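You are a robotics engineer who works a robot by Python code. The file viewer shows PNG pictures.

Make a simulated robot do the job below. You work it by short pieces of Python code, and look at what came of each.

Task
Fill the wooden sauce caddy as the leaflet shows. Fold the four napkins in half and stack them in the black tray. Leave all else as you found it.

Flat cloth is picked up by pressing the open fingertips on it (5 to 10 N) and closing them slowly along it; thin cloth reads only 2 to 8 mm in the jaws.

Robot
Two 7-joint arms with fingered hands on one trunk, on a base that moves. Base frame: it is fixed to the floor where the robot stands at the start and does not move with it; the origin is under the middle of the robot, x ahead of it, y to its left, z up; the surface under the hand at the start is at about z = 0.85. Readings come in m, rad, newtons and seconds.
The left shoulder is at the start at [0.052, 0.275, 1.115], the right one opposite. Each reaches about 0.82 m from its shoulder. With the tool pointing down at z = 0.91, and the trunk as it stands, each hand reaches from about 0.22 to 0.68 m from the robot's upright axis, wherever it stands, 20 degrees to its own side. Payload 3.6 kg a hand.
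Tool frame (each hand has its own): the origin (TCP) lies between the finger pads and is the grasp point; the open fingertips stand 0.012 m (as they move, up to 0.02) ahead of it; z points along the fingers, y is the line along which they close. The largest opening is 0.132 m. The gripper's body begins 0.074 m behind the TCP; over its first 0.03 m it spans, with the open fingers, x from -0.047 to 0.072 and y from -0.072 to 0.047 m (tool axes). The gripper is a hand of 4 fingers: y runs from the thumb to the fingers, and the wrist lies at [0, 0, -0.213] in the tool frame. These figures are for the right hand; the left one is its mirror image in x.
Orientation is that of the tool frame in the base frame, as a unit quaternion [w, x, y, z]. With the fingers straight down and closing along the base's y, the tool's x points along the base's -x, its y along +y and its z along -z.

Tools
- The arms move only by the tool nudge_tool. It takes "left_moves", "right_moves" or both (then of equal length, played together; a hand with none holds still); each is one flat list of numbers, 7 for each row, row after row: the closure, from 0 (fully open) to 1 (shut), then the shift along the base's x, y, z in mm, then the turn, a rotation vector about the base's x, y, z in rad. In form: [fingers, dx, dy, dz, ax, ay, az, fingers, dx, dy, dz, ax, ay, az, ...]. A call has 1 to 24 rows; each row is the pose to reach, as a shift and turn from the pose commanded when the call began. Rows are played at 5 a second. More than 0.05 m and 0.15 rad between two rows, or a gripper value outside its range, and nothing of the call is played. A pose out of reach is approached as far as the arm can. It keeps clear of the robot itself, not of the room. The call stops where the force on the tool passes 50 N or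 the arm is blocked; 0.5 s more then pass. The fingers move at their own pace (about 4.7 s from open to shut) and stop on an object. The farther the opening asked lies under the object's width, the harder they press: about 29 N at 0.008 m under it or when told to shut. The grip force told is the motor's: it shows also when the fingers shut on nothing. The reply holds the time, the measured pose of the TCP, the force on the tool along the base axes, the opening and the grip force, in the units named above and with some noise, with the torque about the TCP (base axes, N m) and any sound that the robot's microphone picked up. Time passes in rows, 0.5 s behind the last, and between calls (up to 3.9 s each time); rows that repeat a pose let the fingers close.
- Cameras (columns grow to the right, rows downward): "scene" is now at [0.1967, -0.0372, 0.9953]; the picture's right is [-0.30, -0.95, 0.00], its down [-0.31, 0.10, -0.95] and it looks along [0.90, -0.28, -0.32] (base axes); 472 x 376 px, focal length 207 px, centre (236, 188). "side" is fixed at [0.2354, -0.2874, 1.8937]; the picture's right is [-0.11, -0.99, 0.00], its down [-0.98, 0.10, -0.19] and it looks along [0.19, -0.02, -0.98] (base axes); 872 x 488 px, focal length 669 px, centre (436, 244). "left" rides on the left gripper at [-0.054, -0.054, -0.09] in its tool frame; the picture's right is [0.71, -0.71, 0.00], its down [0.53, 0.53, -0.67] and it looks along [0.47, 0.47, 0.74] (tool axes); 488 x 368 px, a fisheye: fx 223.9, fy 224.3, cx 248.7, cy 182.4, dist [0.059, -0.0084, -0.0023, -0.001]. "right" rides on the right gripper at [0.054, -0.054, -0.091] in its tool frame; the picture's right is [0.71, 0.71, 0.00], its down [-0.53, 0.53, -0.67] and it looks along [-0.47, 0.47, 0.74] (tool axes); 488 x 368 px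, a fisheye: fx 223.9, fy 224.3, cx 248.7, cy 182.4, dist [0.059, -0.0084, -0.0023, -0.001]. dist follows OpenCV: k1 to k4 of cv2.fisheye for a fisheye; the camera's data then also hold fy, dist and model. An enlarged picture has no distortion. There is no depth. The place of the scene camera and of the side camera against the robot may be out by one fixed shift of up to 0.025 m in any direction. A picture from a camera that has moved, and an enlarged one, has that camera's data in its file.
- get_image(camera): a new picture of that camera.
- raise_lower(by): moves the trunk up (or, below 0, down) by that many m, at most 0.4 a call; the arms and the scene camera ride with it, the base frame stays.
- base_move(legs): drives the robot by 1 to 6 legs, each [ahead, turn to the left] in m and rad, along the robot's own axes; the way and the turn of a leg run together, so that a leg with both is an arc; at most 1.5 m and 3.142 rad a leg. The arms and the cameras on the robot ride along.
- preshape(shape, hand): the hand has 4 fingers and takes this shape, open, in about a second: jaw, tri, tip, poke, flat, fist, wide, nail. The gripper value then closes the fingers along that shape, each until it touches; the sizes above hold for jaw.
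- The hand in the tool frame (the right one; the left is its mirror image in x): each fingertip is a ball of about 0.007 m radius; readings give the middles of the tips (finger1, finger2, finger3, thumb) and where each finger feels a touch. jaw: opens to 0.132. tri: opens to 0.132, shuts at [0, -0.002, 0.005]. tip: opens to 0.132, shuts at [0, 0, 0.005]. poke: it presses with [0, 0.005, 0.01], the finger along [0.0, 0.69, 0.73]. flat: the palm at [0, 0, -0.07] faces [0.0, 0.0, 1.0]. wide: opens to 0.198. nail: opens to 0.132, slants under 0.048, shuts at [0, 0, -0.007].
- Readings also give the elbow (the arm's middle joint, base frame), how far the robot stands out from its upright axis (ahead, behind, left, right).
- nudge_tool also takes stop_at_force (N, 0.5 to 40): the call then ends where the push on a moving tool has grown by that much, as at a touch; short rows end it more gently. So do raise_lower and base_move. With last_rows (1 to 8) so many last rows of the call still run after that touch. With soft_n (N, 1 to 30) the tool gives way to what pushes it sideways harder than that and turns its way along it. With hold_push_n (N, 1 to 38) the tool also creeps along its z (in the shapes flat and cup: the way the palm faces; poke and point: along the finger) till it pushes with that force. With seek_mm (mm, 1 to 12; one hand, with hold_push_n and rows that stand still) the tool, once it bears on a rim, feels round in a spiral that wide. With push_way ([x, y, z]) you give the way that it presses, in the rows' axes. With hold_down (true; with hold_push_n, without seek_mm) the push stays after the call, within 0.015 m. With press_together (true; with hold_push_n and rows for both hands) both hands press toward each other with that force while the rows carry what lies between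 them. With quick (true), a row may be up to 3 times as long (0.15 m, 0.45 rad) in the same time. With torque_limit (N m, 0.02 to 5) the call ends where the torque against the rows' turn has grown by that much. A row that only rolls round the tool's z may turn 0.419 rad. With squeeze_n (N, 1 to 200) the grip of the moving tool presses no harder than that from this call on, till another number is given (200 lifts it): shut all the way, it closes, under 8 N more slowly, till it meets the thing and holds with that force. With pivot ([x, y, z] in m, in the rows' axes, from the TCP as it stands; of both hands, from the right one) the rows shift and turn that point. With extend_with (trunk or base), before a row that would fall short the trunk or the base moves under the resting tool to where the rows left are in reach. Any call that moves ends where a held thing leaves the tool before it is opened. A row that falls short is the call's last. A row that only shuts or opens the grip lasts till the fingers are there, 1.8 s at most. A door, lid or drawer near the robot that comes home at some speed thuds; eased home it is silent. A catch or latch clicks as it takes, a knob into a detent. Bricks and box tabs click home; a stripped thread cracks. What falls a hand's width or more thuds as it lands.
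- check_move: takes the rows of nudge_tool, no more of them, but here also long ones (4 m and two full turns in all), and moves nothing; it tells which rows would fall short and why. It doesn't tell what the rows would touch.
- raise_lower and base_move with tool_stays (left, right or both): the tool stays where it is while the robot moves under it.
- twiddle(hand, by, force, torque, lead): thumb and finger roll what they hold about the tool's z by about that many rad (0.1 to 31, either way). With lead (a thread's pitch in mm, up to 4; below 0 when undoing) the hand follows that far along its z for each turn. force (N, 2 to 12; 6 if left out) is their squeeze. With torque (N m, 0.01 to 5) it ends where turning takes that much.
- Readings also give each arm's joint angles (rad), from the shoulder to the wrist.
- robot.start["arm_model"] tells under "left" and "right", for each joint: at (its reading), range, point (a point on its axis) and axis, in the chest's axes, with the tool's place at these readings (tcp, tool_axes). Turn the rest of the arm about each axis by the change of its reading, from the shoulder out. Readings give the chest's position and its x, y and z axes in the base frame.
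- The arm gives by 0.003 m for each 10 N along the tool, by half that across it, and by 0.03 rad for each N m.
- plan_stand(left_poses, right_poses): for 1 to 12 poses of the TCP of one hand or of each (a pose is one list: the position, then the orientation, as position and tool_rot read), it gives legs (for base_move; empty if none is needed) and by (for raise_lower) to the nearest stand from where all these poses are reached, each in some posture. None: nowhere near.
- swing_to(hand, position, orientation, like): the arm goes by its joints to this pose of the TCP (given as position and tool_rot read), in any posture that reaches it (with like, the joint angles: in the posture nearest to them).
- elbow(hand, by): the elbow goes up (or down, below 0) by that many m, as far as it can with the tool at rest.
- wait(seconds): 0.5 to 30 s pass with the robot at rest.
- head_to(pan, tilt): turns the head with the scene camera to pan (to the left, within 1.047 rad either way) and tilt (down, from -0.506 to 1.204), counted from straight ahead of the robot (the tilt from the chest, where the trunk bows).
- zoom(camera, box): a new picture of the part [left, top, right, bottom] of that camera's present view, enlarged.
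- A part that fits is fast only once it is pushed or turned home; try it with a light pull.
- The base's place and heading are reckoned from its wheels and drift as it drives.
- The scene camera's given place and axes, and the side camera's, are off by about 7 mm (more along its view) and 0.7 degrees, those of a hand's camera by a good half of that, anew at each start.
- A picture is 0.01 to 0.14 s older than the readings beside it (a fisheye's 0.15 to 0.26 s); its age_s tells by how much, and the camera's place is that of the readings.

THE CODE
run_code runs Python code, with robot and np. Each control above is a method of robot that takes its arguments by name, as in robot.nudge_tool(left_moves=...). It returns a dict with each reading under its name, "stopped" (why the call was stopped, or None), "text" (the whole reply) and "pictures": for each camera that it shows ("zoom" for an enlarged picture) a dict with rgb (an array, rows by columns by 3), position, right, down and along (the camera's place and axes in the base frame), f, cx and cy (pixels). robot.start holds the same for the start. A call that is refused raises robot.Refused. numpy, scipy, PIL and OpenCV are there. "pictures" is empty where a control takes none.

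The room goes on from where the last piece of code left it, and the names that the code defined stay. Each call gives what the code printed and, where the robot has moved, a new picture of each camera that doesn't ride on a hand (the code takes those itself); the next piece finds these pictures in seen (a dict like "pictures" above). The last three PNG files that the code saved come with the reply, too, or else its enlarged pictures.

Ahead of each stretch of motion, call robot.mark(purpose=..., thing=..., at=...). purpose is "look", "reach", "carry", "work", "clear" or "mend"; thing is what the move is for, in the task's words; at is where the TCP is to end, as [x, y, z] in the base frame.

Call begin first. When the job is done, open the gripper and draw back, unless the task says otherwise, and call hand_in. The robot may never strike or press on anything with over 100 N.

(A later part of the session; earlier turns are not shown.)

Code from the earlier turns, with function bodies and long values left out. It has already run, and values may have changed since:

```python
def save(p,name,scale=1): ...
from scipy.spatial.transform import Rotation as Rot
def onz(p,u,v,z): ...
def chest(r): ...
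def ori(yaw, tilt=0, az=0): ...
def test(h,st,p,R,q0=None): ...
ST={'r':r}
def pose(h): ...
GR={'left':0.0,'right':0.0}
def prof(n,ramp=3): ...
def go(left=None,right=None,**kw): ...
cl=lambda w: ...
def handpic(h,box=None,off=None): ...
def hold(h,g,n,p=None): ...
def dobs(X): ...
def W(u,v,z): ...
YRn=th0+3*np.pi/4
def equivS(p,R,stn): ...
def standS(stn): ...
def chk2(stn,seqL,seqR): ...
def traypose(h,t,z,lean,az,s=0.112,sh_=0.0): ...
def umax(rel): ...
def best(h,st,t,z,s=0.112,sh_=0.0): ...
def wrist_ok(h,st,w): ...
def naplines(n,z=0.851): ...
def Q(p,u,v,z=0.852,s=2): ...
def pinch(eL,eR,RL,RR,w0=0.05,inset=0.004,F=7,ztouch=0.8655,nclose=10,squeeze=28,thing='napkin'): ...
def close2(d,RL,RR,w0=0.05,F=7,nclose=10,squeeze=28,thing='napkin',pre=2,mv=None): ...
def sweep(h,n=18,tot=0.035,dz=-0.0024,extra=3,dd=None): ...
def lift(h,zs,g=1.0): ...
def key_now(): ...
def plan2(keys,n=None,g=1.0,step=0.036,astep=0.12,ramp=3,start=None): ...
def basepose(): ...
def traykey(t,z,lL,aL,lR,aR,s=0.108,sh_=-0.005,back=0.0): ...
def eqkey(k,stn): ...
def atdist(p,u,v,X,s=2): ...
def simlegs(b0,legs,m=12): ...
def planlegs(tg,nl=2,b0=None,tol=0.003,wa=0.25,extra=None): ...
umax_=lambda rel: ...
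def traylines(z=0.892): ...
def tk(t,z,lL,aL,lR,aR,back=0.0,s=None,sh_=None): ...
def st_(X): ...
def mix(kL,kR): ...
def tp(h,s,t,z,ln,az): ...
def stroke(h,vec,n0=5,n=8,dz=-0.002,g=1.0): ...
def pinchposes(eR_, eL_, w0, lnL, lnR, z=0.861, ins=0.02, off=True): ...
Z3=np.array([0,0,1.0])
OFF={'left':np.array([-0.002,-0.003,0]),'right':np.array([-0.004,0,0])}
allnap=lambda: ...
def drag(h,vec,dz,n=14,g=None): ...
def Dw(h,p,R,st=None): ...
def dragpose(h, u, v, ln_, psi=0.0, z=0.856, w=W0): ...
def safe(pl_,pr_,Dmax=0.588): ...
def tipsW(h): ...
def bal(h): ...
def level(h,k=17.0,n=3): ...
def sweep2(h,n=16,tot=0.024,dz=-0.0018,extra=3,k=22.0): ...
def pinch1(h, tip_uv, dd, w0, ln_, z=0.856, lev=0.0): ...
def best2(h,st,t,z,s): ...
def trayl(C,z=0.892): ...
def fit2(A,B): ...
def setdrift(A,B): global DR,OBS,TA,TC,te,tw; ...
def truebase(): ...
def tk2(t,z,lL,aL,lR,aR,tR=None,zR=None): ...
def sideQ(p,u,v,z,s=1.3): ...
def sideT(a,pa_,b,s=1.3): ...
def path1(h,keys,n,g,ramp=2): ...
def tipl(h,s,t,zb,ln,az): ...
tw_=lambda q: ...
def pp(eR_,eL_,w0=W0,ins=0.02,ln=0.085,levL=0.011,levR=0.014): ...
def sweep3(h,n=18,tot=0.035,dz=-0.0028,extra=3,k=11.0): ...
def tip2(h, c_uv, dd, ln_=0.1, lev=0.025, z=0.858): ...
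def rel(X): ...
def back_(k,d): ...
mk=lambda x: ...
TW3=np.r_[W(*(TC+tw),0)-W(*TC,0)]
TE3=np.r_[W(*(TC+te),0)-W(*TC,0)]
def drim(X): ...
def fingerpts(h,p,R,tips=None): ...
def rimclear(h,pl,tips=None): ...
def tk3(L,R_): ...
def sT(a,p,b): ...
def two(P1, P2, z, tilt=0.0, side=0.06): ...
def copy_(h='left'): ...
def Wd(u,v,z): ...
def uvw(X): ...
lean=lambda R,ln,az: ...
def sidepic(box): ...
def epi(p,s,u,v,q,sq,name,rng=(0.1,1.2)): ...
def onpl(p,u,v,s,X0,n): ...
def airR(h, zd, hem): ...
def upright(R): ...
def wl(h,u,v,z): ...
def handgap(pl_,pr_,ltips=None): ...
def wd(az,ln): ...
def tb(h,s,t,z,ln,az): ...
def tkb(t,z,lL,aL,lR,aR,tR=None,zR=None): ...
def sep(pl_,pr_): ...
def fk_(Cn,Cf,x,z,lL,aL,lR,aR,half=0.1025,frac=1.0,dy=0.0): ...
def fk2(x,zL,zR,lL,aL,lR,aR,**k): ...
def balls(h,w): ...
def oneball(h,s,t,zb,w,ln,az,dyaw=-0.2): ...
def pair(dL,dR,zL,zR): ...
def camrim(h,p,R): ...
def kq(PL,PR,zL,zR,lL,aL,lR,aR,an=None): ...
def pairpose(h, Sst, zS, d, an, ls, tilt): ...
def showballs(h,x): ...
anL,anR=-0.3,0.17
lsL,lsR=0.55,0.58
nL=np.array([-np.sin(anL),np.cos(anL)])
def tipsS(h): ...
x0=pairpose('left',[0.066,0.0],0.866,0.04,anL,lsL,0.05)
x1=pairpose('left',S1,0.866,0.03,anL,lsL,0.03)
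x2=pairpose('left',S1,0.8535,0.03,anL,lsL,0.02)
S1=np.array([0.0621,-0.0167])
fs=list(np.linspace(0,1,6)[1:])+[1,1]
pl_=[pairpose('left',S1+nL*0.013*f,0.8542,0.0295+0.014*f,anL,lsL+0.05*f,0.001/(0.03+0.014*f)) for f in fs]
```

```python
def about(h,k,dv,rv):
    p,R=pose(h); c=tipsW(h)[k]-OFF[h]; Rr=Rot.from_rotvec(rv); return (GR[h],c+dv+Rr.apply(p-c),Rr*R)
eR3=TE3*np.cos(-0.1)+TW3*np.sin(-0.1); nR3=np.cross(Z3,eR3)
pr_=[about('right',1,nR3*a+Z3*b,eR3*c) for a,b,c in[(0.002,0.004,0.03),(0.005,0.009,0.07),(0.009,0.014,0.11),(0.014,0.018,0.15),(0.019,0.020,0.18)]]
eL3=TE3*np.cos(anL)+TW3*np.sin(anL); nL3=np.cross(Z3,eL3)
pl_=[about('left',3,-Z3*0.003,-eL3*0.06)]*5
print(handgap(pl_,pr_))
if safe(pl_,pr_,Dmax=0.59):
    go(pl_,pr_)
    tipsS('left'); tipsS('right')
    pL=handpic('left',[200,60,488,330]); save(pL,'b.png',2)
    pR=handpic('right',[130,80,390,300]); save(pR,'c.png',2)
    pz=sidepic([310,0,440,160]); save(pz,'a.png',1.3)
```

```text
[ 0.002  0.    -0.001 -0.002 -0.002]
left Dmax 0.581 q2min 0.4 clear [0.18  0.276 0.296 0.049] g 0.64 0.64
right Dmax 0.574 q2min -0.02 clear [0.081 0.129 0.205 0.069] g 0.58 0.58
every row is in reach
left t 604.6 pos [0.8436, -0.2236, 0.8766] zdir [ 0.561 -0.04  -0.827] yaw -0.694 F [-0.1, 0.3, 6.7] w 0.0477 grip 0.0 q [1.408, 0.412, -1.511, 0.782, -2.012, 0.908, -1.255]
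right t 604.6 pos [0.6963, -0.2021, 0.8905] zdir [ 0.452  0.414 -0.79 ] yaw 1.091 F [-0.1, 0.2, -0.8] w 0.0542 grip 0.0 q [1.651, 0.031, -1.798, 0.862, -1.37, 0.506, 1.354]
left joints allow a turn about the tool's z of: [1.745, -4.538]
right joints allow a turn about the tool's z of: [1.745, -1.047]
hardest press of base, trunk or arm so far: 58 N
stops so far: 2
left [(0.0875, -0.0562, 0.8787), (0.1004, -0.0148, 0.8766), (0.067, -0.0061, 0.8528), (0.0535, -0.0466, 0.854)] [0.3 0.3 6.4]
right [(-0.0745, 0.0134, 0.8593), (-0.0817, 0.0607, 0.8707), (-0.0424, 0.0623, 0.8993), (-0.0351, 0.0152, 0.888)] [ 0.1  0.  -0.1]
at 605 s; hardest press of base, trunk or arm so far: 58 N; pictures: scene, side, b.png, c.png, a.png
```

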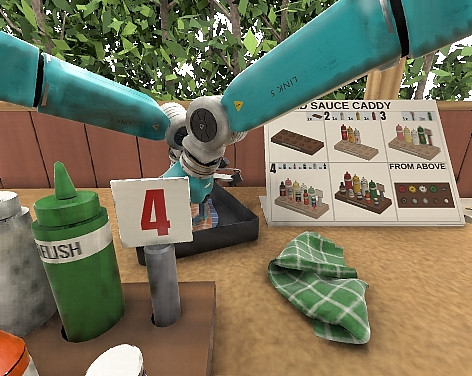

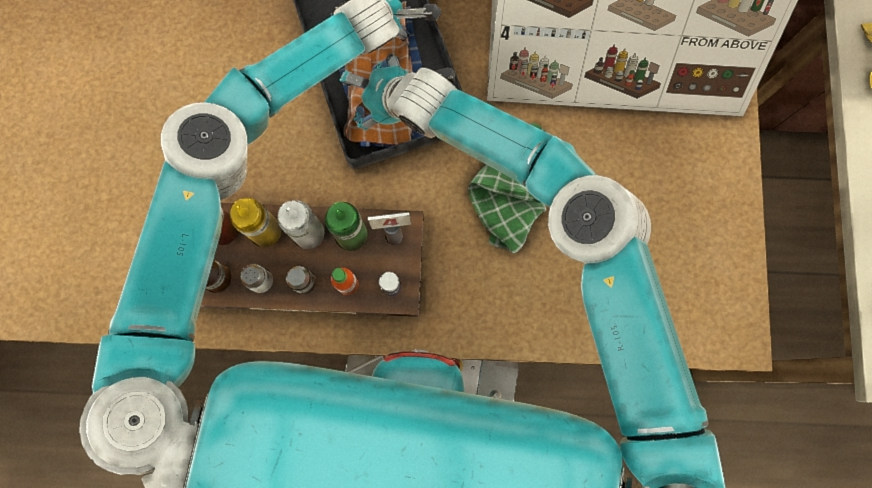

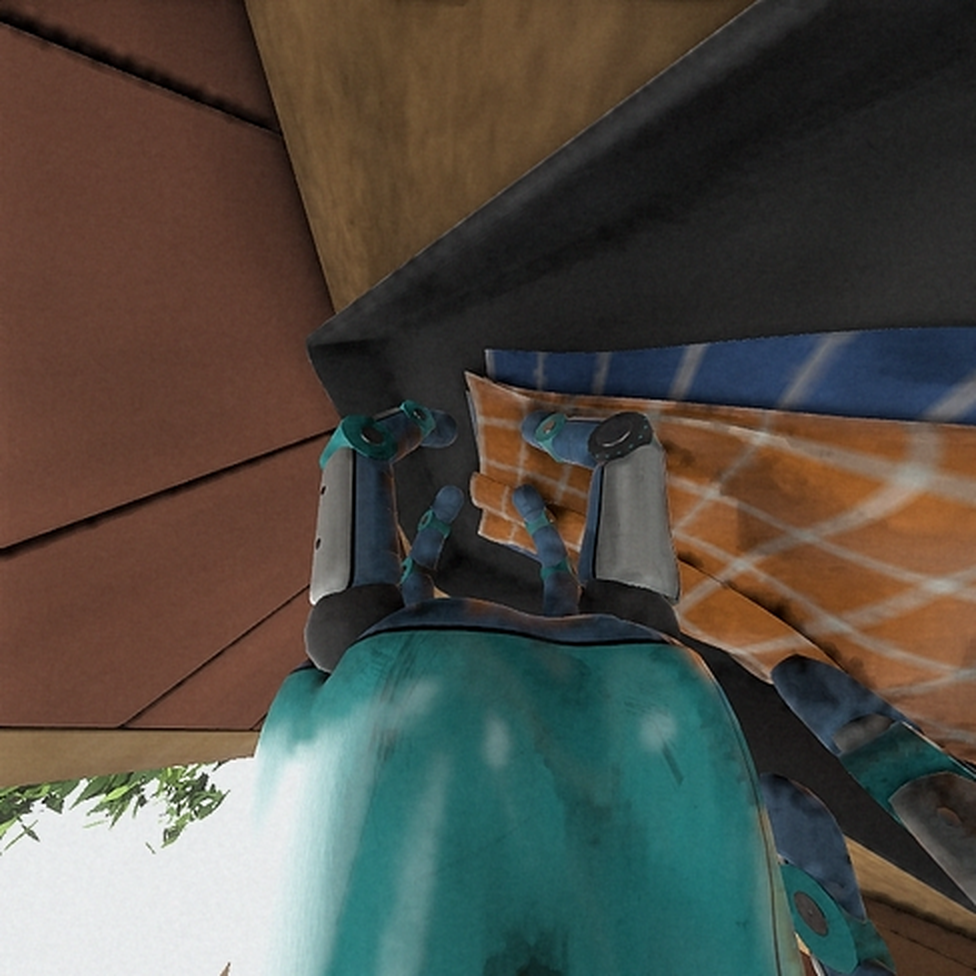

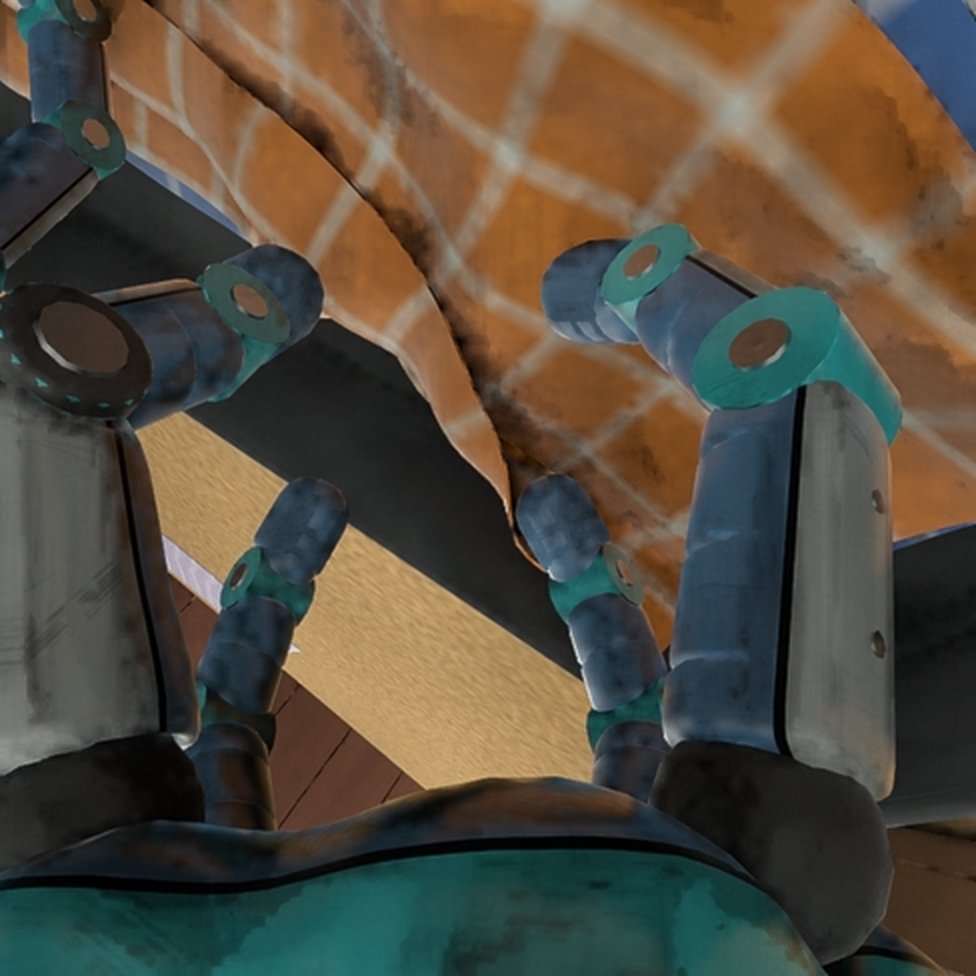

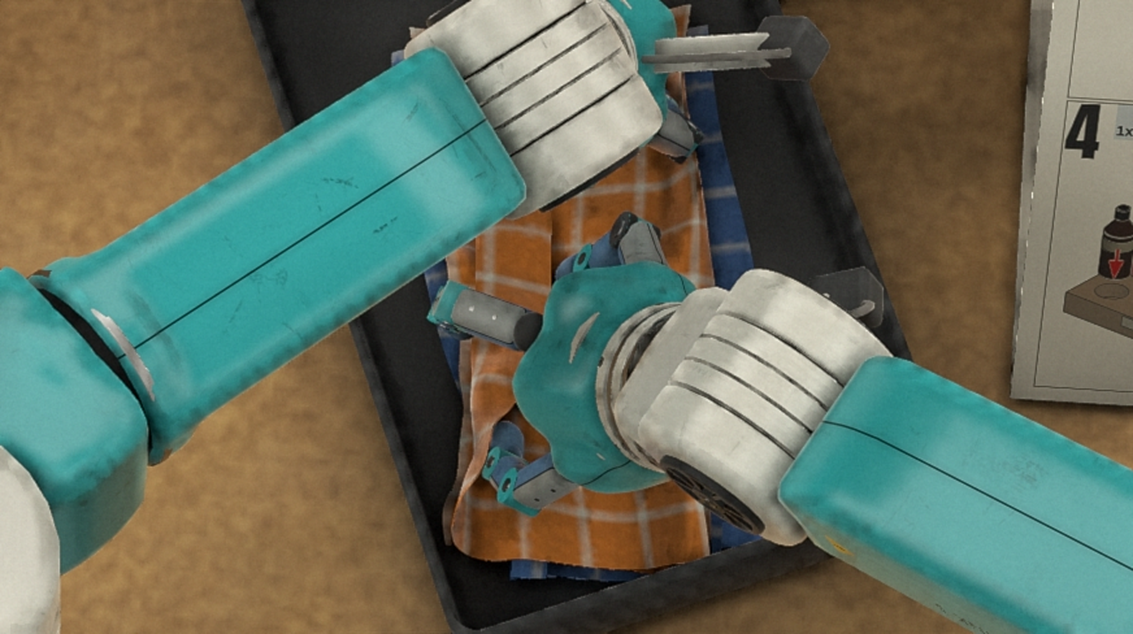

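```python
pL=handpic('left',[240,140,360,260]); save(pL,'b.png',2)
pR=handpic('right',[110,50,190,150]); save(pR,'c.png',2)
```

```text
at 605 s; hardest press of base, trunk or arm so far: 58 N; pictures: b.png, c.png
```

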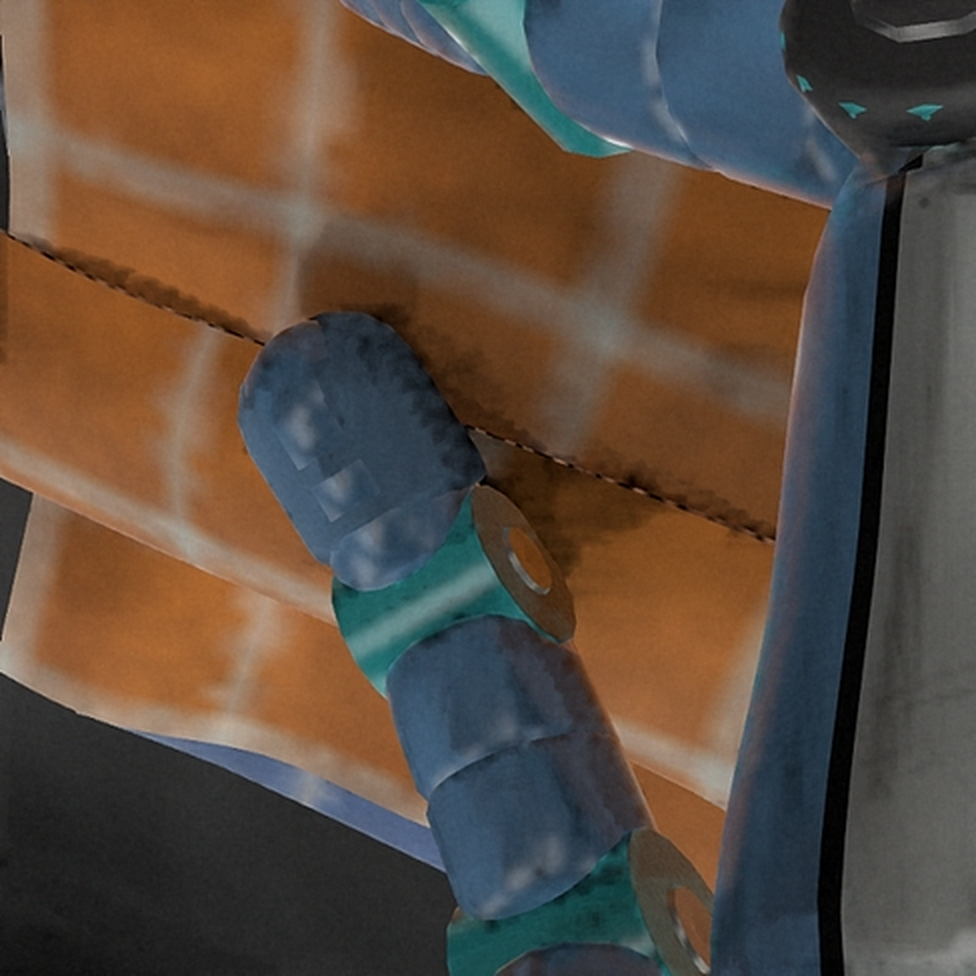

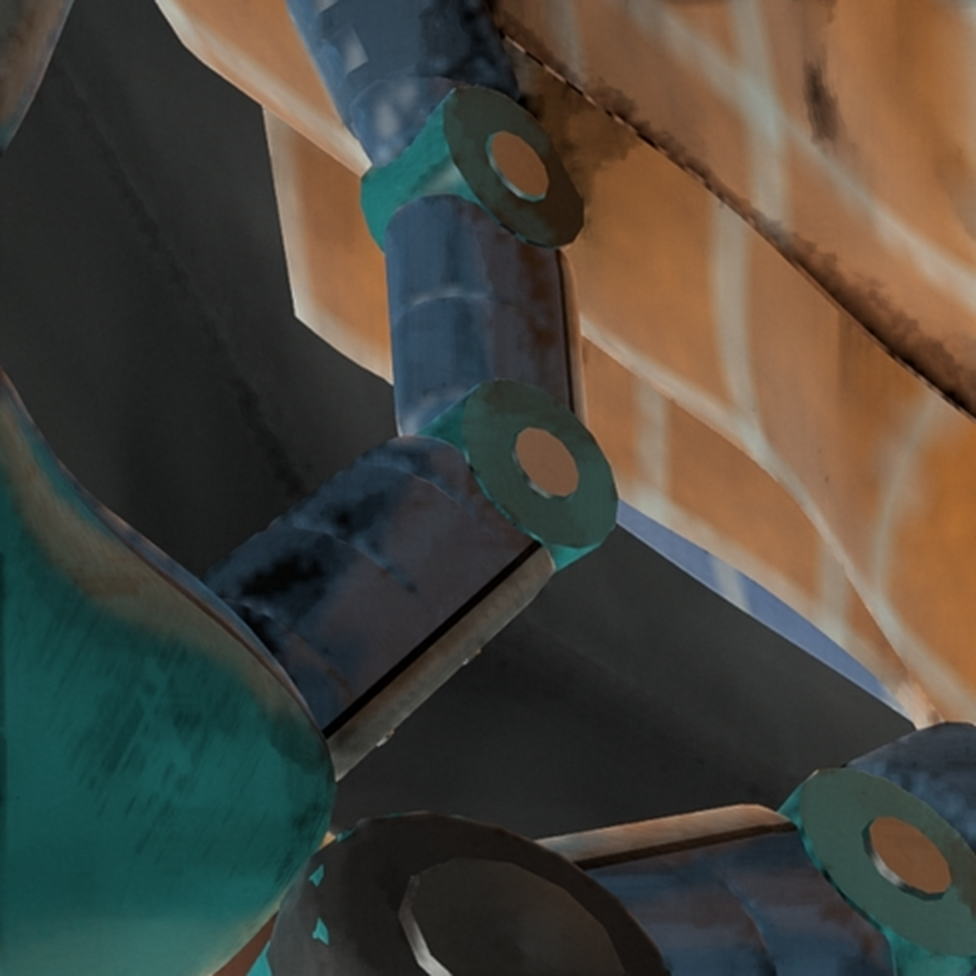

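```python
def pp_(S,z,d,an,ls,tl): return pairpose('right',S,z,d,an,ls,tl)
x=pp_([-0.0817,0.0607],0.8707,0.048,0.15,0.56,0.22); print((x[1]-pose('right')[0]).round(4),(x[2]*pose('right')[1].inv()).as_rotvec().round(3))
kR=[pp_([-0.074,0.072],0.869,0.042,0.2,0.62,0.24),pp_([-0.055,0.068],0.867,0.036,0.22,0.72,0.24),pp_([-0.03,0.06],0.866,0.03,0.22,0.86,0.22)]
n=13
pr_=path1('right',[k[1:] for k in kR],n,1.0)
ws=np.interp(prof(n,2),[0,1],[0.054,0.0284]); pr_=[(cl(w),)+r[1:] for w,r in zip(ws,pr_)]
aL,RL=pose('left'); endL=pairpose('left',[0.10,0.05],0.925,0.044,-0.2,0.5,-0.1)
pl_=path1('left',[(aL+[0,0,0.018],RL),endL[1:]],7,GR['left']); pl_+=[pl_[-1]]*(n-7)
for k in kR: showballs('right',k)
print(handgap(pl_,pr_),rimclear('right',pr_)); ok=safe(pl_,pr_,Dmax=0.59)
```

```text
[ 0.0012  0.0005 -0.0015] [-0.024  0.063 -0.004]
right [(-0.066, 0.032, 0.859), (-0.074, 0.072, 0.869), (-0.039, 0.073, 0.8927), (-0.031, 0.033, 0.8827)] 0.583 0.039
right [(-0.047, 0.034, 0.8584), (-0.055, 0.068, 0.867), (-0.027, 0.068, 0.8901), (-0.02, 0.034, 0.8815)] 0.585 0.031
right [(-0.024, 0.031, 0.8595), (-0.03, 0.06, 0.866), (-0.01, 0.059, 0.8882), (-0.003, 0.031, 0.8816)] 0.588 0.021
[0.006 0.012 0.024 0.041 0.062 0.076 0.081 0.079 0.077 0.074 0.072 0.07  0.069] [0.024 0.017 0.013 0.012 0.013 0.014 0.015 0.015 0.016 0.017 0.018 0.019 0.019]
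left Dmax 0.578 q2min 0.42 clear [0.183 0.277 0.297 0.057] g 0.64 0.64
right Dmax 0.588 q2min -0.08 clear [0.086 0.129 0.206 0.058] g 0.6 0.78
every row is in reach
at 605 s; hardest press of base, trunk or arm so far: 58 N; pictures: scene, side
```

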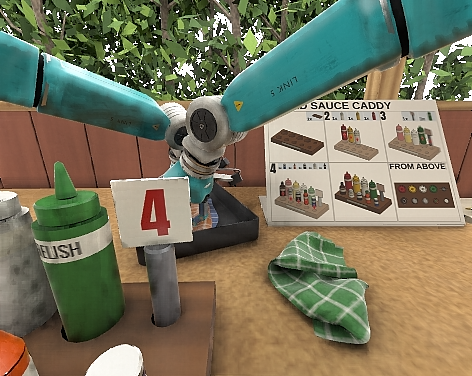

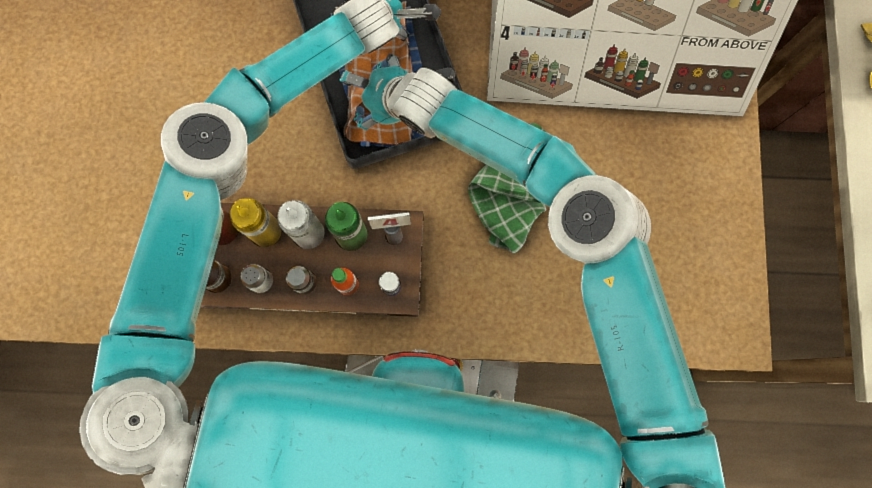

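```python
kR=[pp_([-0.075,0.072],0.869,0.042,0.33,0.68,0.19),pp_([-0.056,0.068],0.867,0.036,0.42,0.8,0.16),pp_([-0.032,0.06],0.866,0.03,0.45,0.93,0.13)]
pr_=path1('right',[k[1:] for k in kR],n,1.0); pr_=[(cl(w),)+r[1:] for w,r in zip(ws,pr_)]
for k in kR: showballs('right',k)
print(handgap(pl_,pr_),rimclear('right',pr_)); ok=safe(pl_,pr_,Dmax=0.59)
st=chest(ST['r']); q=np.array(ST['r']['right_joint angles']); q2=[]
for _,p,R in pr_:
    q,e,er=test('right',st,p,R,q); q2.append(round(q[1],2))
print(q2)
if ok and min(q2)>-0.015:
    robot.mark(purpose='mend',thing='orange napkin (turn the hem over along its crease)',at=[float(x) for x in pr_[-1][1]])
    go(pl_,pr_); tipsS('right')
    pL=handpic('left'); save(pL,'b.png',2)
    pR=handpic('right'); save(pR,'c.png',2)
    pz=sidepic([310,0,440,160]); save(pz,'a.png',1.3)
```

```text
right [(-0.062, 0.033, 0.8611), (-0.075, 0.072, 0.869), (-0.042, 0.078, 0.8949), (-0.029, 0.039, 0.887)] 0.58 0.042
right [(-0.042, 0.036, 0.8613), (-0.056, 0.068, 0.867), (-0.031, 0.074, 0.8925), (-0.017, 0.042, 0.8868)] 0.585 0.035
right [(-0.019, 0.033, 0.8621), (-0.032, 0.06, 0.866), (-0.014, 0.065, 0.8898), (-0.002, 0.038, 0.886)] 0.593 0.024
[0.006 0.014 0.027 0.045 0.064 0.08  0.083 0.079 0.075 0.072 0.068 0.065 0.063] [0.025 0.022 0.018 0.014 0.012 0.011 0.011 0.012 0.013 0.014 0.016 0.017 0.018]
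left Dmax 0.578 q2min 0.42 clear [0.183 0.277 0.297 0.057] g 0.64 0.64
right Dmax 0.593 q2min -0.06 clear [0.086 0.128 0.207 0.07 ] g 0.6 0.78
every row is in reach
[np.float64(0.02), np.float64(0.01), np.float64(-0.0), np.float64(-0.01), np.float64(-0.01), np.float64(-0.01), np.float64(-0.02), np.float64(-0.02), np.float64(-0.03), np.float64(-0.03), np.float64(-0.04), np.float64(-0.06), np.float64(-0.06)]
at 605 s; hardest press of base, trunk or arm so far: 58 N; pictures: scene, side
```

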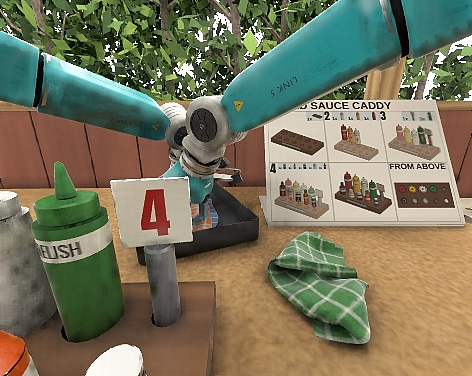

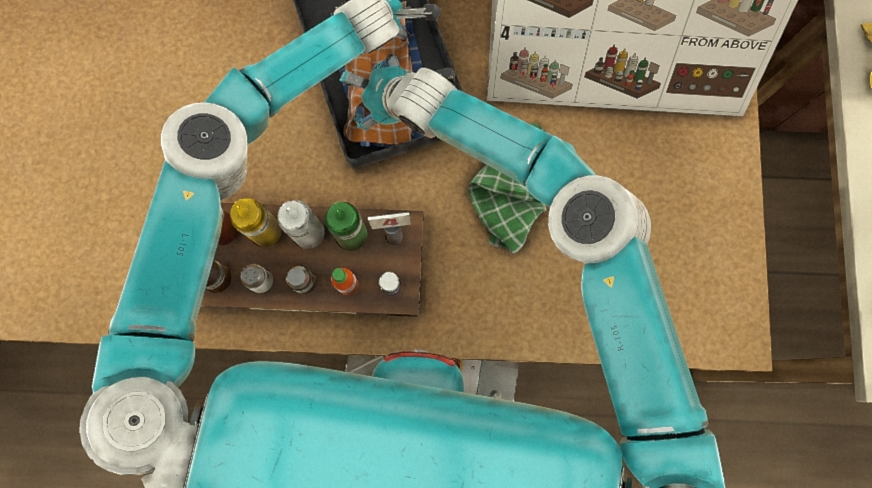

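```python
kR=[pp_([-0.076,0.072],0.869,0.042,0.33,0.7,0.19),pp_([-0.055,0.069],0.867,0.035,0.42,0.88,0.16)]
n=9
pr_=path1('right',[k[1:] for k in kR],n,1.0); ws=np.interp(prof(n,2),[0,1],[0.054,0.0355]); pr_=[(cl(w),)+r[1:] for w,r in zip(ws,pr_)]
pl_=pl_[:n]
print(handgap(pl_,pr_),rimclear('right',pr_)); ok=safe(pl_,pr_,Dmax=0.59)
if ok:
    robot.mark(purpose='mend',thing='orange napkin (turn the hem over along its crease)',at=[float(x) for x in pr_[-1][1]])
    go(pl_,pr_); tipsS('right')
    pL=handpic('left'); save(pL,'b.png',2)
    pR=handpic('right'); save(pR,'c.png',2)
    pz=sidepic([310,0,440,160]); save(pz,'a.png',1.3)
```

```text
[0.007 0.015 0.03  0.049 0.066 0.08  0.084 0.081 0.08 ] [0.025 0.021 0.016 0.013 0.012 0.012 0.012 0.013 0.014]
left Dmax 0.578 q2min 0.42 clear [0.183 0.277 0.297 0.057] g 0.64 0.64
right Dmax 0.577 q2min 0.01 clear [0.082 0.127 0.207 0.068] g 0.6 0.73
every row is in reach
left t 607.2 pos [0.8639, -0.159, 0.9455] zdir [ 0.485 -0.048 -0.873] yaw -0.612 F [-0.4, -0.1, 0.2] w 0.0482 grip 0.2 q [1.468, 0.59, -1.414, 0.822, -1.824, 1.031, -1.391]
right t 607.2 pos [0.7123, -0.1796, 0.8877] zdir [ 0.518  0.577 -0.631] yaw 1.232 F [-0.4, 0.3, -0.8] w 0.035 grip 0.0 q [1.517, 0.023, -1.691, 0.805, -1.395, 0.295, 0.976]
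left joints allow a turn about the tool's z of: [1.571, -4.538]
right joints allow a turn about the tool's z of: [2.443, -4.014]
hardest press of base, trunk or arm so far: 58 N
stops so far: 2
right [(-0.0408, 0.0375, 0.8624), (-0.0544, 0.0693, 0.8663), (-0.0317, 0.0741, 0.8926), (-0.019, 0.0418, 0.8875)] [-0.2  0.1 -0.1]
at 607 s; hardest press of base, trunk or arm so far: 58 N; pictures: scene, side, b.png, c.png, a.png
```

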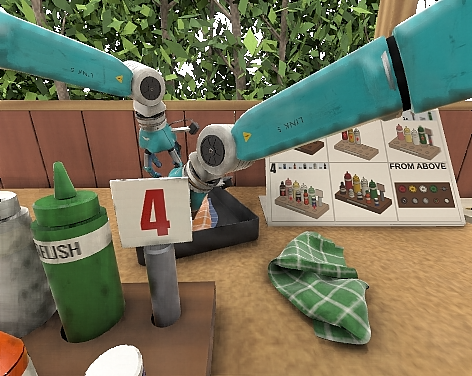

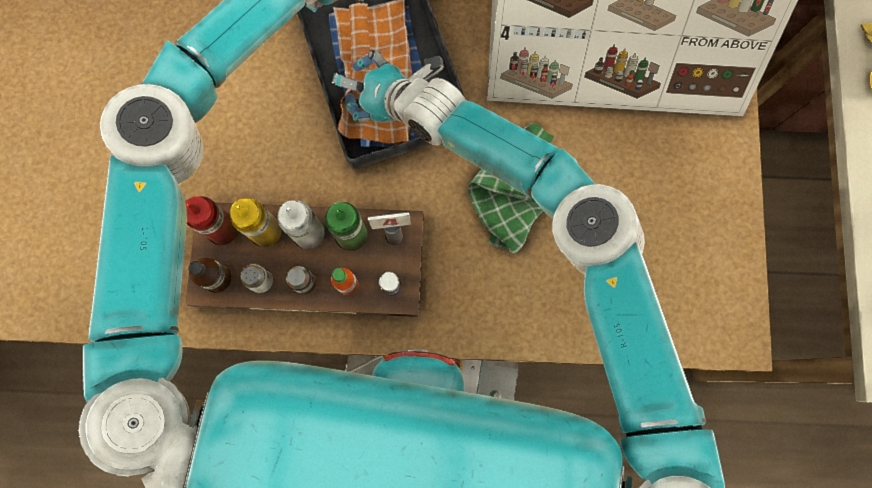

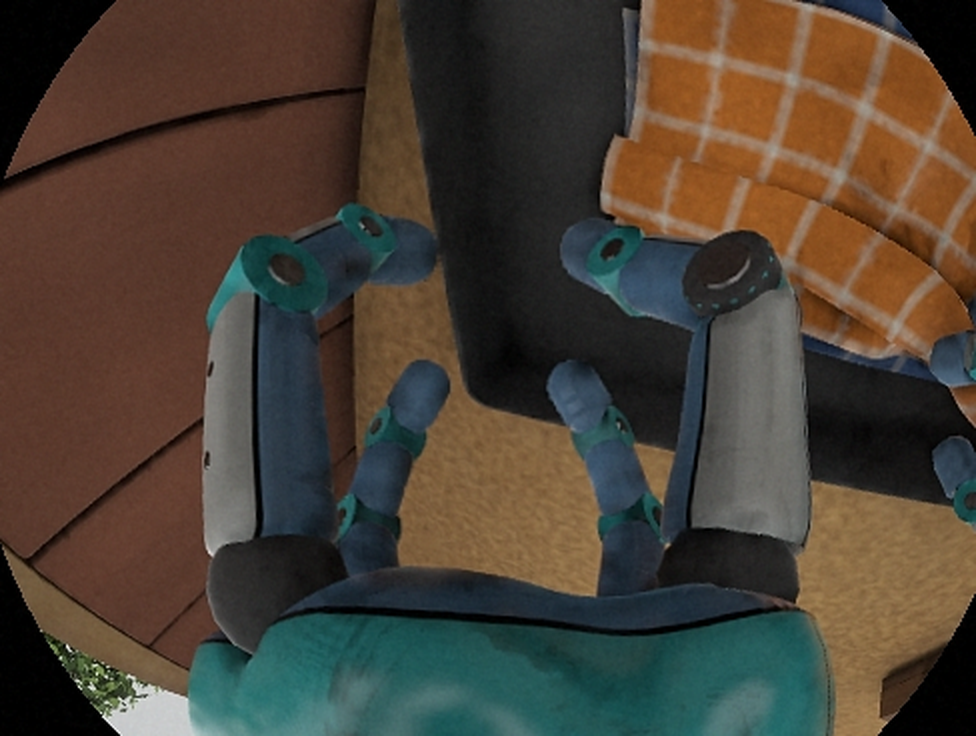

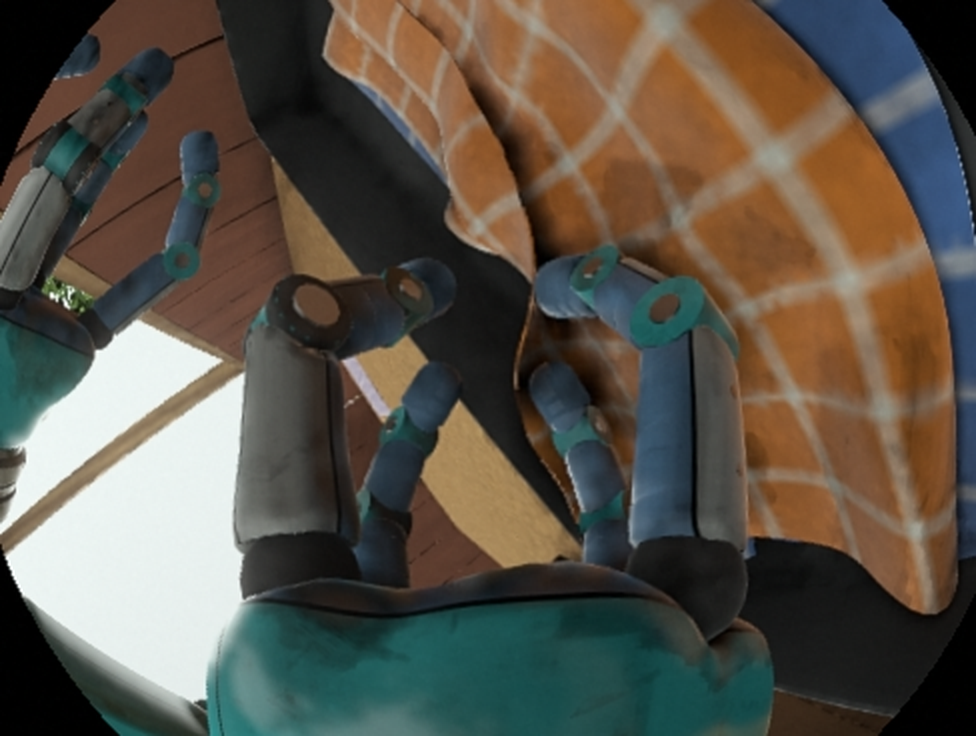

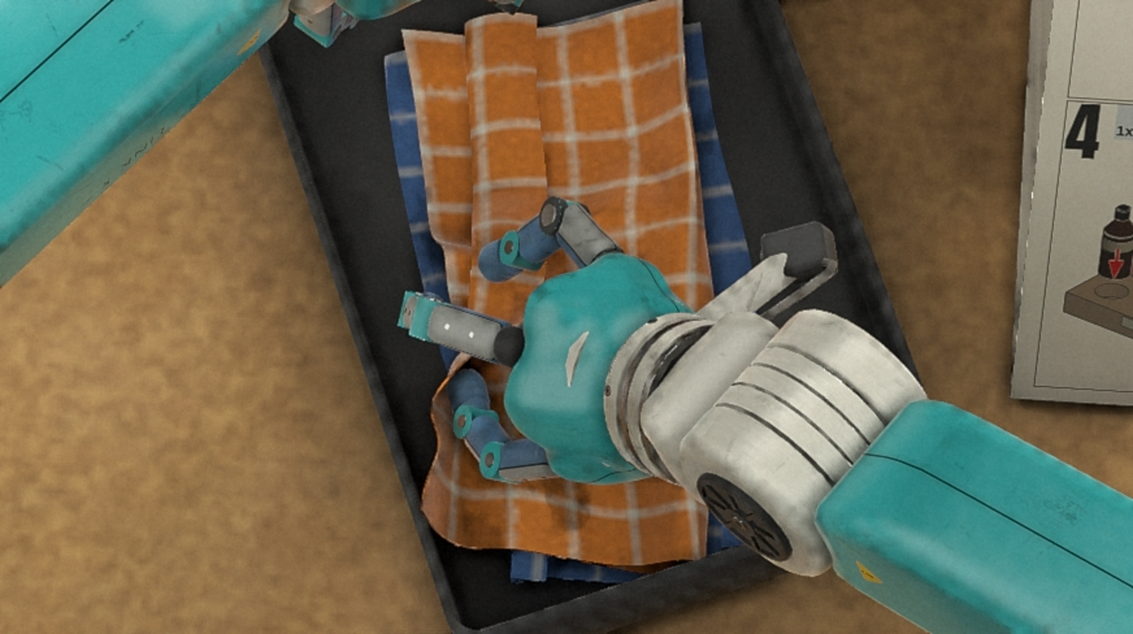

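```python
H_=[st_(onz(pz,c[0]/1.3,c[1]/1.3,0.866)) for c in[(467,25),(470,120),(472,200),(469,295),(455,370),(431,405),(422,505),(537,15),(546,185),(402,30)]]; print(np.round(H_,3).tolist())
hr=oneball('right',-0.118,0.04,0.862,0.035,0.8,1.05); hr=(GR['right'],)+hr; showballs('right',hr)
dP=0.058
PL=[pairpose('left',[-0.056,0.05],0.861,dP,-0.15,0.28,-0.28),pairpose('left',[-0.01,0.043],0.860,dP,-0.15,0.42,-0.28),pairpose('left',[0.05,0.032],0.860,dP,-0.15,0.55,-0.28),pairpose('left',[0.105,0.028],0.860,dP,-0.15,0.7,-0.28)]
for k in PL: showballs('left',k)
n=14; aR,RR=pose('right')
pr_=path1('right',[(aR+[0,0,0.012]-TW3*0.008,RR),(hr[1]+[0,0,0.018],hr[2]),hr[1:]],9,GR['right']); pr_+=[pr_[-1]]*(n-9)
pl_=hold('left',PL[0][0],2)+path1('left',[(PL[0][1]+[0,0,0.05]+TE3*0.03,PL[0][2]),(PL[0][1]+[0,0,0.012],PL[0][2])],n-2,PL[0][0])
print(handgap(pl_,pr_,balls('left',0.068)),rimclear('right',pr_),rimclear('left',PL,balls('left',0.068))); ok=safe(pl_,pr_,Dmax=0.59)
```

```text
[[0.106, 0.016], [0.064, 0.028], [0.03, 0.038], [-0.01, 0.052], [-0.039, 0.067], [-0.05, 0.08], [-0.09, 0.097], [0.1, -0.013], [0.026, 0.007], [0.112, 0.043]]
right [(-0.118, 0.04, 0.8618), (-0.118, 0.07, 0.8802), (-0.089, 0.058, 0.8973), (-0.09, 0.029, 0.879)] 0.523 -0.003
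left [(-0.009, -0.009, 0.8924), (-0.0, 0.046, 0.8764), (-0.056, 0.05, 0.861), (-0.064, -0.005, 0.877)] 0.492 0.106
left [(0.035, -0.014, 0.8988), (0.043, 0.042, 0.8827), (-0.01, 0.043, 0.86), (-0.018, -0.012, 0.876)] 0.508 0.101
left [(0.092, -0.022, 0.9052), (0.1, 0.033, 0.8891), (0.05, 0.032, 0.86), (0.042, -0.023, 0.876)] 0.542 0.094
left [(0.142, -0.024, 0.9119), (0.15, 0.032, 0.8959), (0.105, 0.028, 0.86), (0.097, -0.027, 0.876)] 0.568 0.088
[0.072 0.074 0.077 0.079 0.079 0.075 0.068 0.061 0.054 0.041 0.029 0.016 0.006 0.   ] [ 0.026  0.029  0.03   0.028  0.024  0.012  0.004 -0.    -0.007 -0.007 -0.007 -0.007 -0.007 -0.007] [0.024 0.03  0.041 0.005]
left Dmax 0.576 q2min 0.58 clear [0.132 0.168 0.207 0.073] g 0.48 0.48
right Dmax 0.573 q2min 0.05 clear [0.052 0.09  0.15  0.057] g 0.73 0.73
every row is in reach
at 607 s; hardest press of base, trunk or arm so far: 58 N; pictures: scene, side
```

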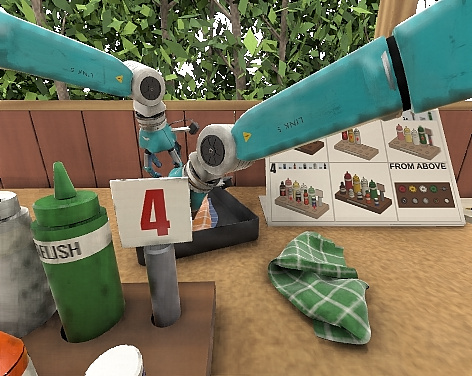

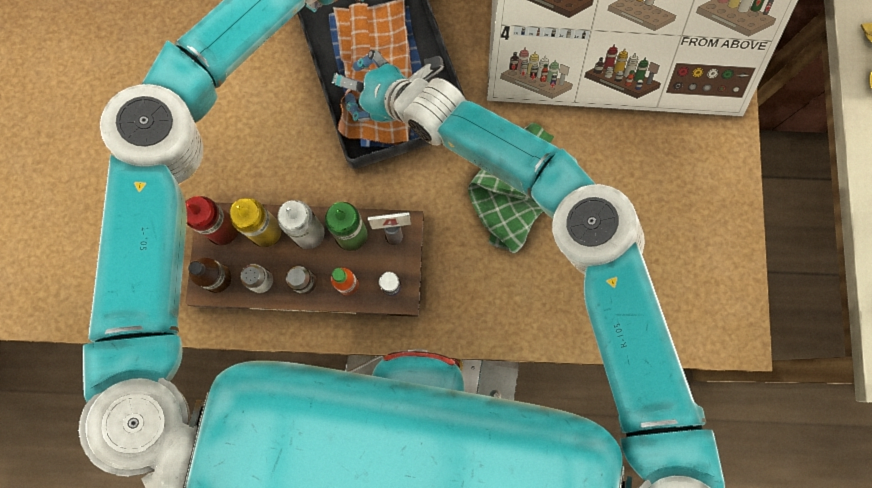

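```python
PL=[pairpose('left',[-0.054,0.057],0.861,dP,-0.2,0.22,-0.3),pairpose('left',[-0.01,0.047],0.860,dP,-0.2,0.4,-0.28),pairpose('left',[0.045,0.031],0.860,dP,-0.2,0.55,-0.28),pairpose('left',[0.085,0.021],0.860,dP,-0.2,0.68,-0.28),pairpose('left',[0.097,0.036],0.862,dP,-0.2,0.74,-0.28)]
best=[]
for s in(-0.118,-0.11,-0.10):
  for t in(0.02,0.035):
    for ln in(0.45,0.55,0.65,0.75):
      for az in(0.9,1.2,1.5):
        x=(1,)+oneball('right',s,t,0.853,0.035,ln,az)
        hg=min(handgap(PL[:2],[x,x],balls('left',0.068))); rc=rimclear('right',[x])[0]; cr=camrim('right',*x[1:])[2]
        best.append((min(hg+0.008,rc+0.003,cr),s,t,ln,az,hg,rc,cr,round(Dw('right',*x[1:]),3)))
best.sort(reverse=True)
for b in best[:6]: print(np.round(b,3))
print(rimclear('left',PL,balls('left',0.068)))
```

```text
[ 0.005 -0.118  0.02   0.45   0.9   -0.001  0.002  0.025  0.564]
[ 0.003 -0.11   0.035  0.65   0.9   -0.004  0.     0.009  0.542]
[ 0.003 -0.11   0.02   0.65   0.9   -0.003  0.     0.009  0.54 ]
[ 0.003 -0.11   0.02   0.55   0.9   -0.005  0.004  0.017  0.555]
[ 0.003 -0.118  0.035  0.55   1.2   -0.004  0.     0.008  0.566]
[ 0.003 -0.118  0.035  0.45   0.9   -0.005  0.002  0.025  0.567]
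[0.016 0.025 0.041 0.019 0.013]
at 607 s; hardest press of base, trunk or arm so far: 58 N; pictures: none, as the robot has not moved
```

```python
for k,z in zip(range(5),(0.863,)*5): pass
def plg(S,z,ls): return pairpose('left',S,z,dP,-0.2,ls,-0.25)
PL=[plg([-0.056,0.057],0.864,0.3),plg([-0.01,0.047],0.863,0.42),plg([0.045,0.031],0.862,0.55),plg([0.085,0.021],0.861,0.68),plg([0.097,0.036],0.862,0.74)]
n=15
pr_=path1('right',[(aR+[0,0,0.015]-TW3*0.012,RR),(wl('right',0.66,-0.23,0.99),lean(ori(YRn-0.9),0.5,0.9)),(wl('right',0.57,-0.38,1.02),lean(ori(YRn-0.3),0.1,0.5))],n,cl(0.05))
pr_=[(GR['right'] if i<3 else cl(0.05),)+r[1:] for i,r in enumerate(pr_)]
pl_=hold('left',PL[0][0],3)+path1('left',[(PL[0][1]+[0,0,0.05]+TE3*0.03,PL[0][2]),(PL[0][1]+[0,0,0.012],PL[0][2])],n-3,PL[0][0])
print(handgap(pl_,pr_,balls('left',0.068)),rimclear('right',pr_)); ok=safe(pl_,pr_,Dmax=0.59)
if ok:
    robot.mark(purpose='mend',thing='orange napkin (turn the rest of the hem over)',at=[float(x) for x in PL[0][1]])
    go(pl_,pr_); tipsS('left')
    pL=handpic('left'); save(pL,'b.png',2)
    pR=handpic('right'); save(pR,'c.png',2)
    pz=sidepic([310,0,440,160]); save(pz,'a.png',1.3)
```

```text
[0.072 0.071 0.079 0.081 0.083 0.088 0.095 0.103 0.112 0.12  0.129 0.137 0.148 0.158 0.163] [0.026 0.041 0.059 0.068 0.071 0.076 0.081 0.088 0.097 0.107 0.118 0.126 0.136 0.144 0.149]
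left Dmax 0.576 q2min 0.58 clear [0.13  0.166 0.199 0.076] g 0.48 0.48
right Dmax 0.574 q2min 0.05 clear [0.089 0.11  0.217 0.078] g 0.73 0.62
every row is in reach
left t 610.8 pos [0.7217, -0.2, 0.9022] zdir [ 0.316 -0.204 -0.927] yaw -0.653 F [-0.4, 0.3, 0.2] w 0.0675 grip 0.1 q [1.358, 0.798, -1.398, 1.485, -1.861, 1.056, -0.963]
right t 610.8 pos [0.5462, -0.4353, 1.0208] zdir [ 0.091  0.039 -0.995] yaw 1.918 F [0.0, 0.3, 0.0] w 0.0494 grip 0.1 q [1.958, 0.761, -1.78, 1.696, -1.192, 1.131, 0.625]
left joints allow a turn about the tool's z of: [2.094, -4.538]
right joints allow a turn about the tool's z of: [2.967, -3.665]
hardest press of base, trunk or arm so far: 58 N
stops so far: 2
left [(-0.0117, -0.0054, 0.9056), (-0.0015, 0.0497, 0.8915), (-0.0559, 0.0559, 0.8757), (-0.0659, 0.0023, 0.8897)] [ 0.   0.3 -0.1]
at 611 s; hardest press of base, trunk or arm so far: 58 N; pictures: scene, side, b.png, c.png, a.png
```

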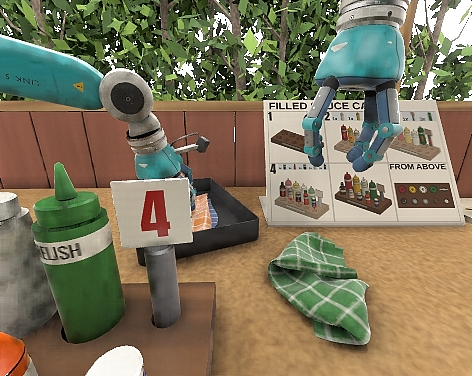

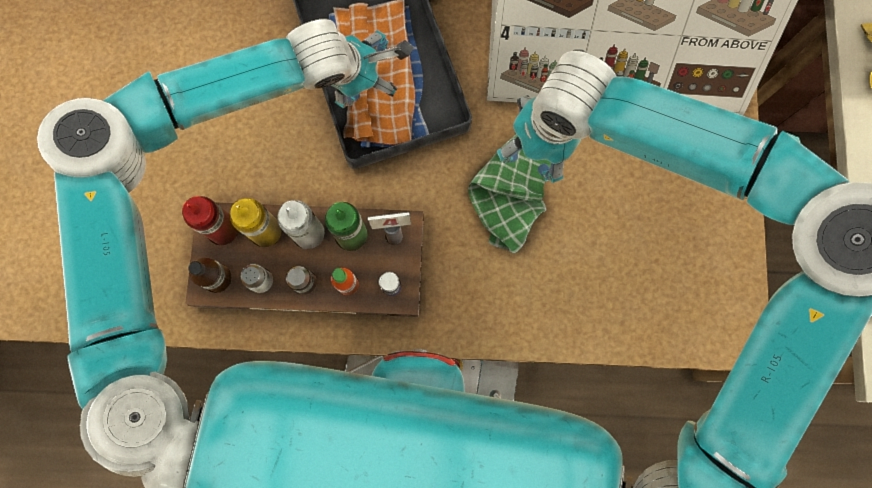

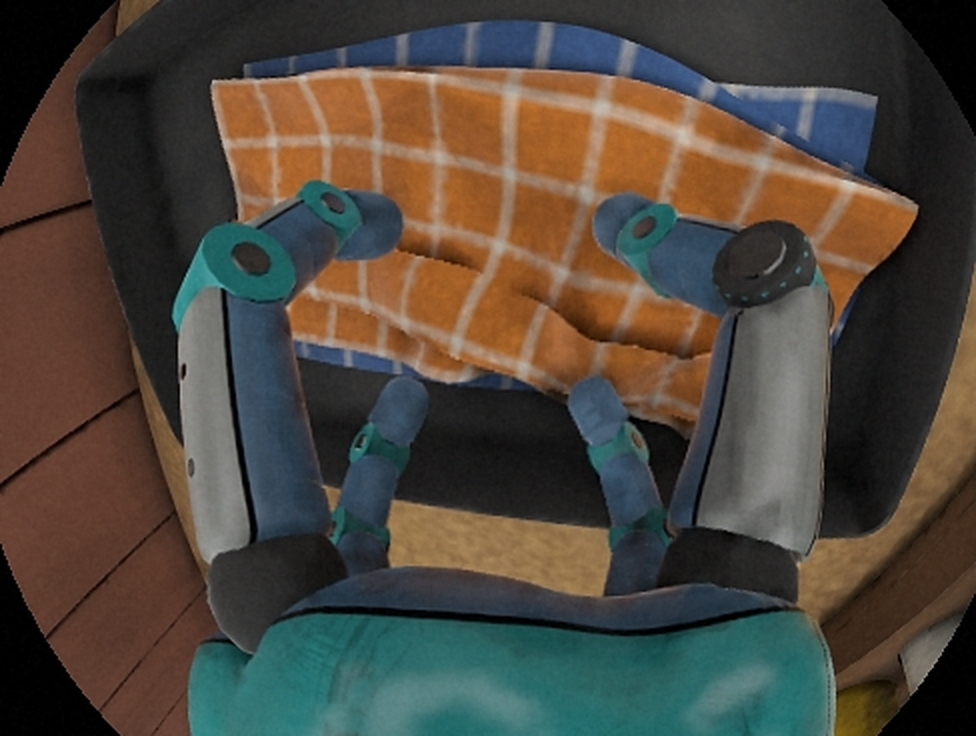

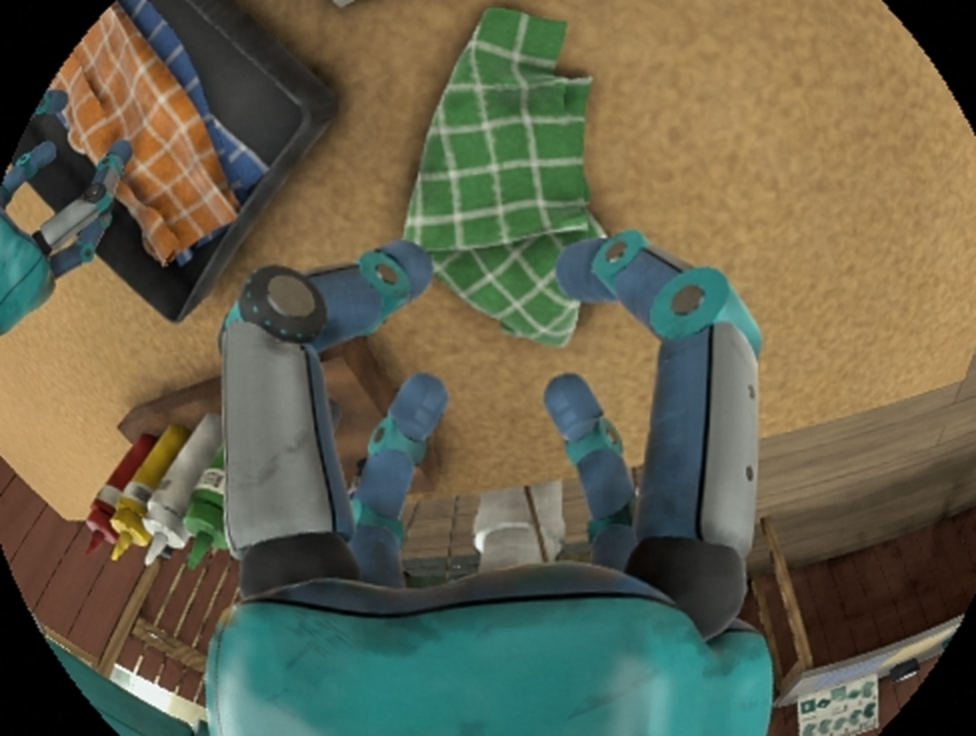

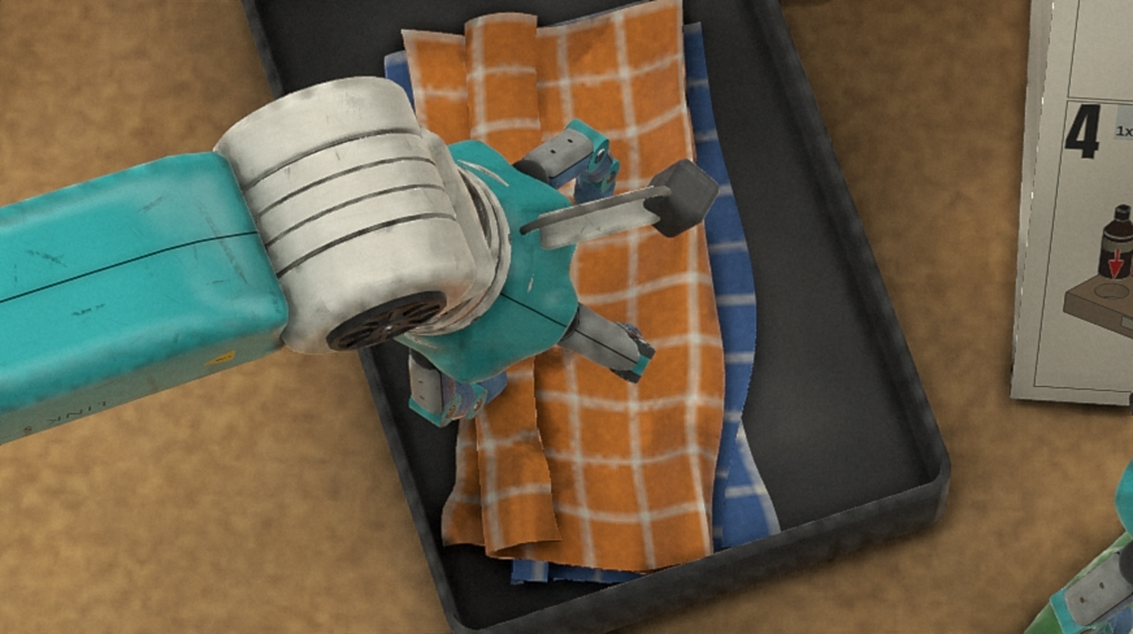

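```python
pL2=handpic('left',[230,110,400,240]); save(pL2,'a.png',2)
pR2=handpic('right',[10,30,140,160]); save(pR2,'b.png',2)
pz=sidepic([335,85,425,160]); save(pz,'c.png',1.3)
```

```text
at 611 s; hardest press of base, trunk or arm so far: 58 N; pictures: a.png, b.png, c.png
```

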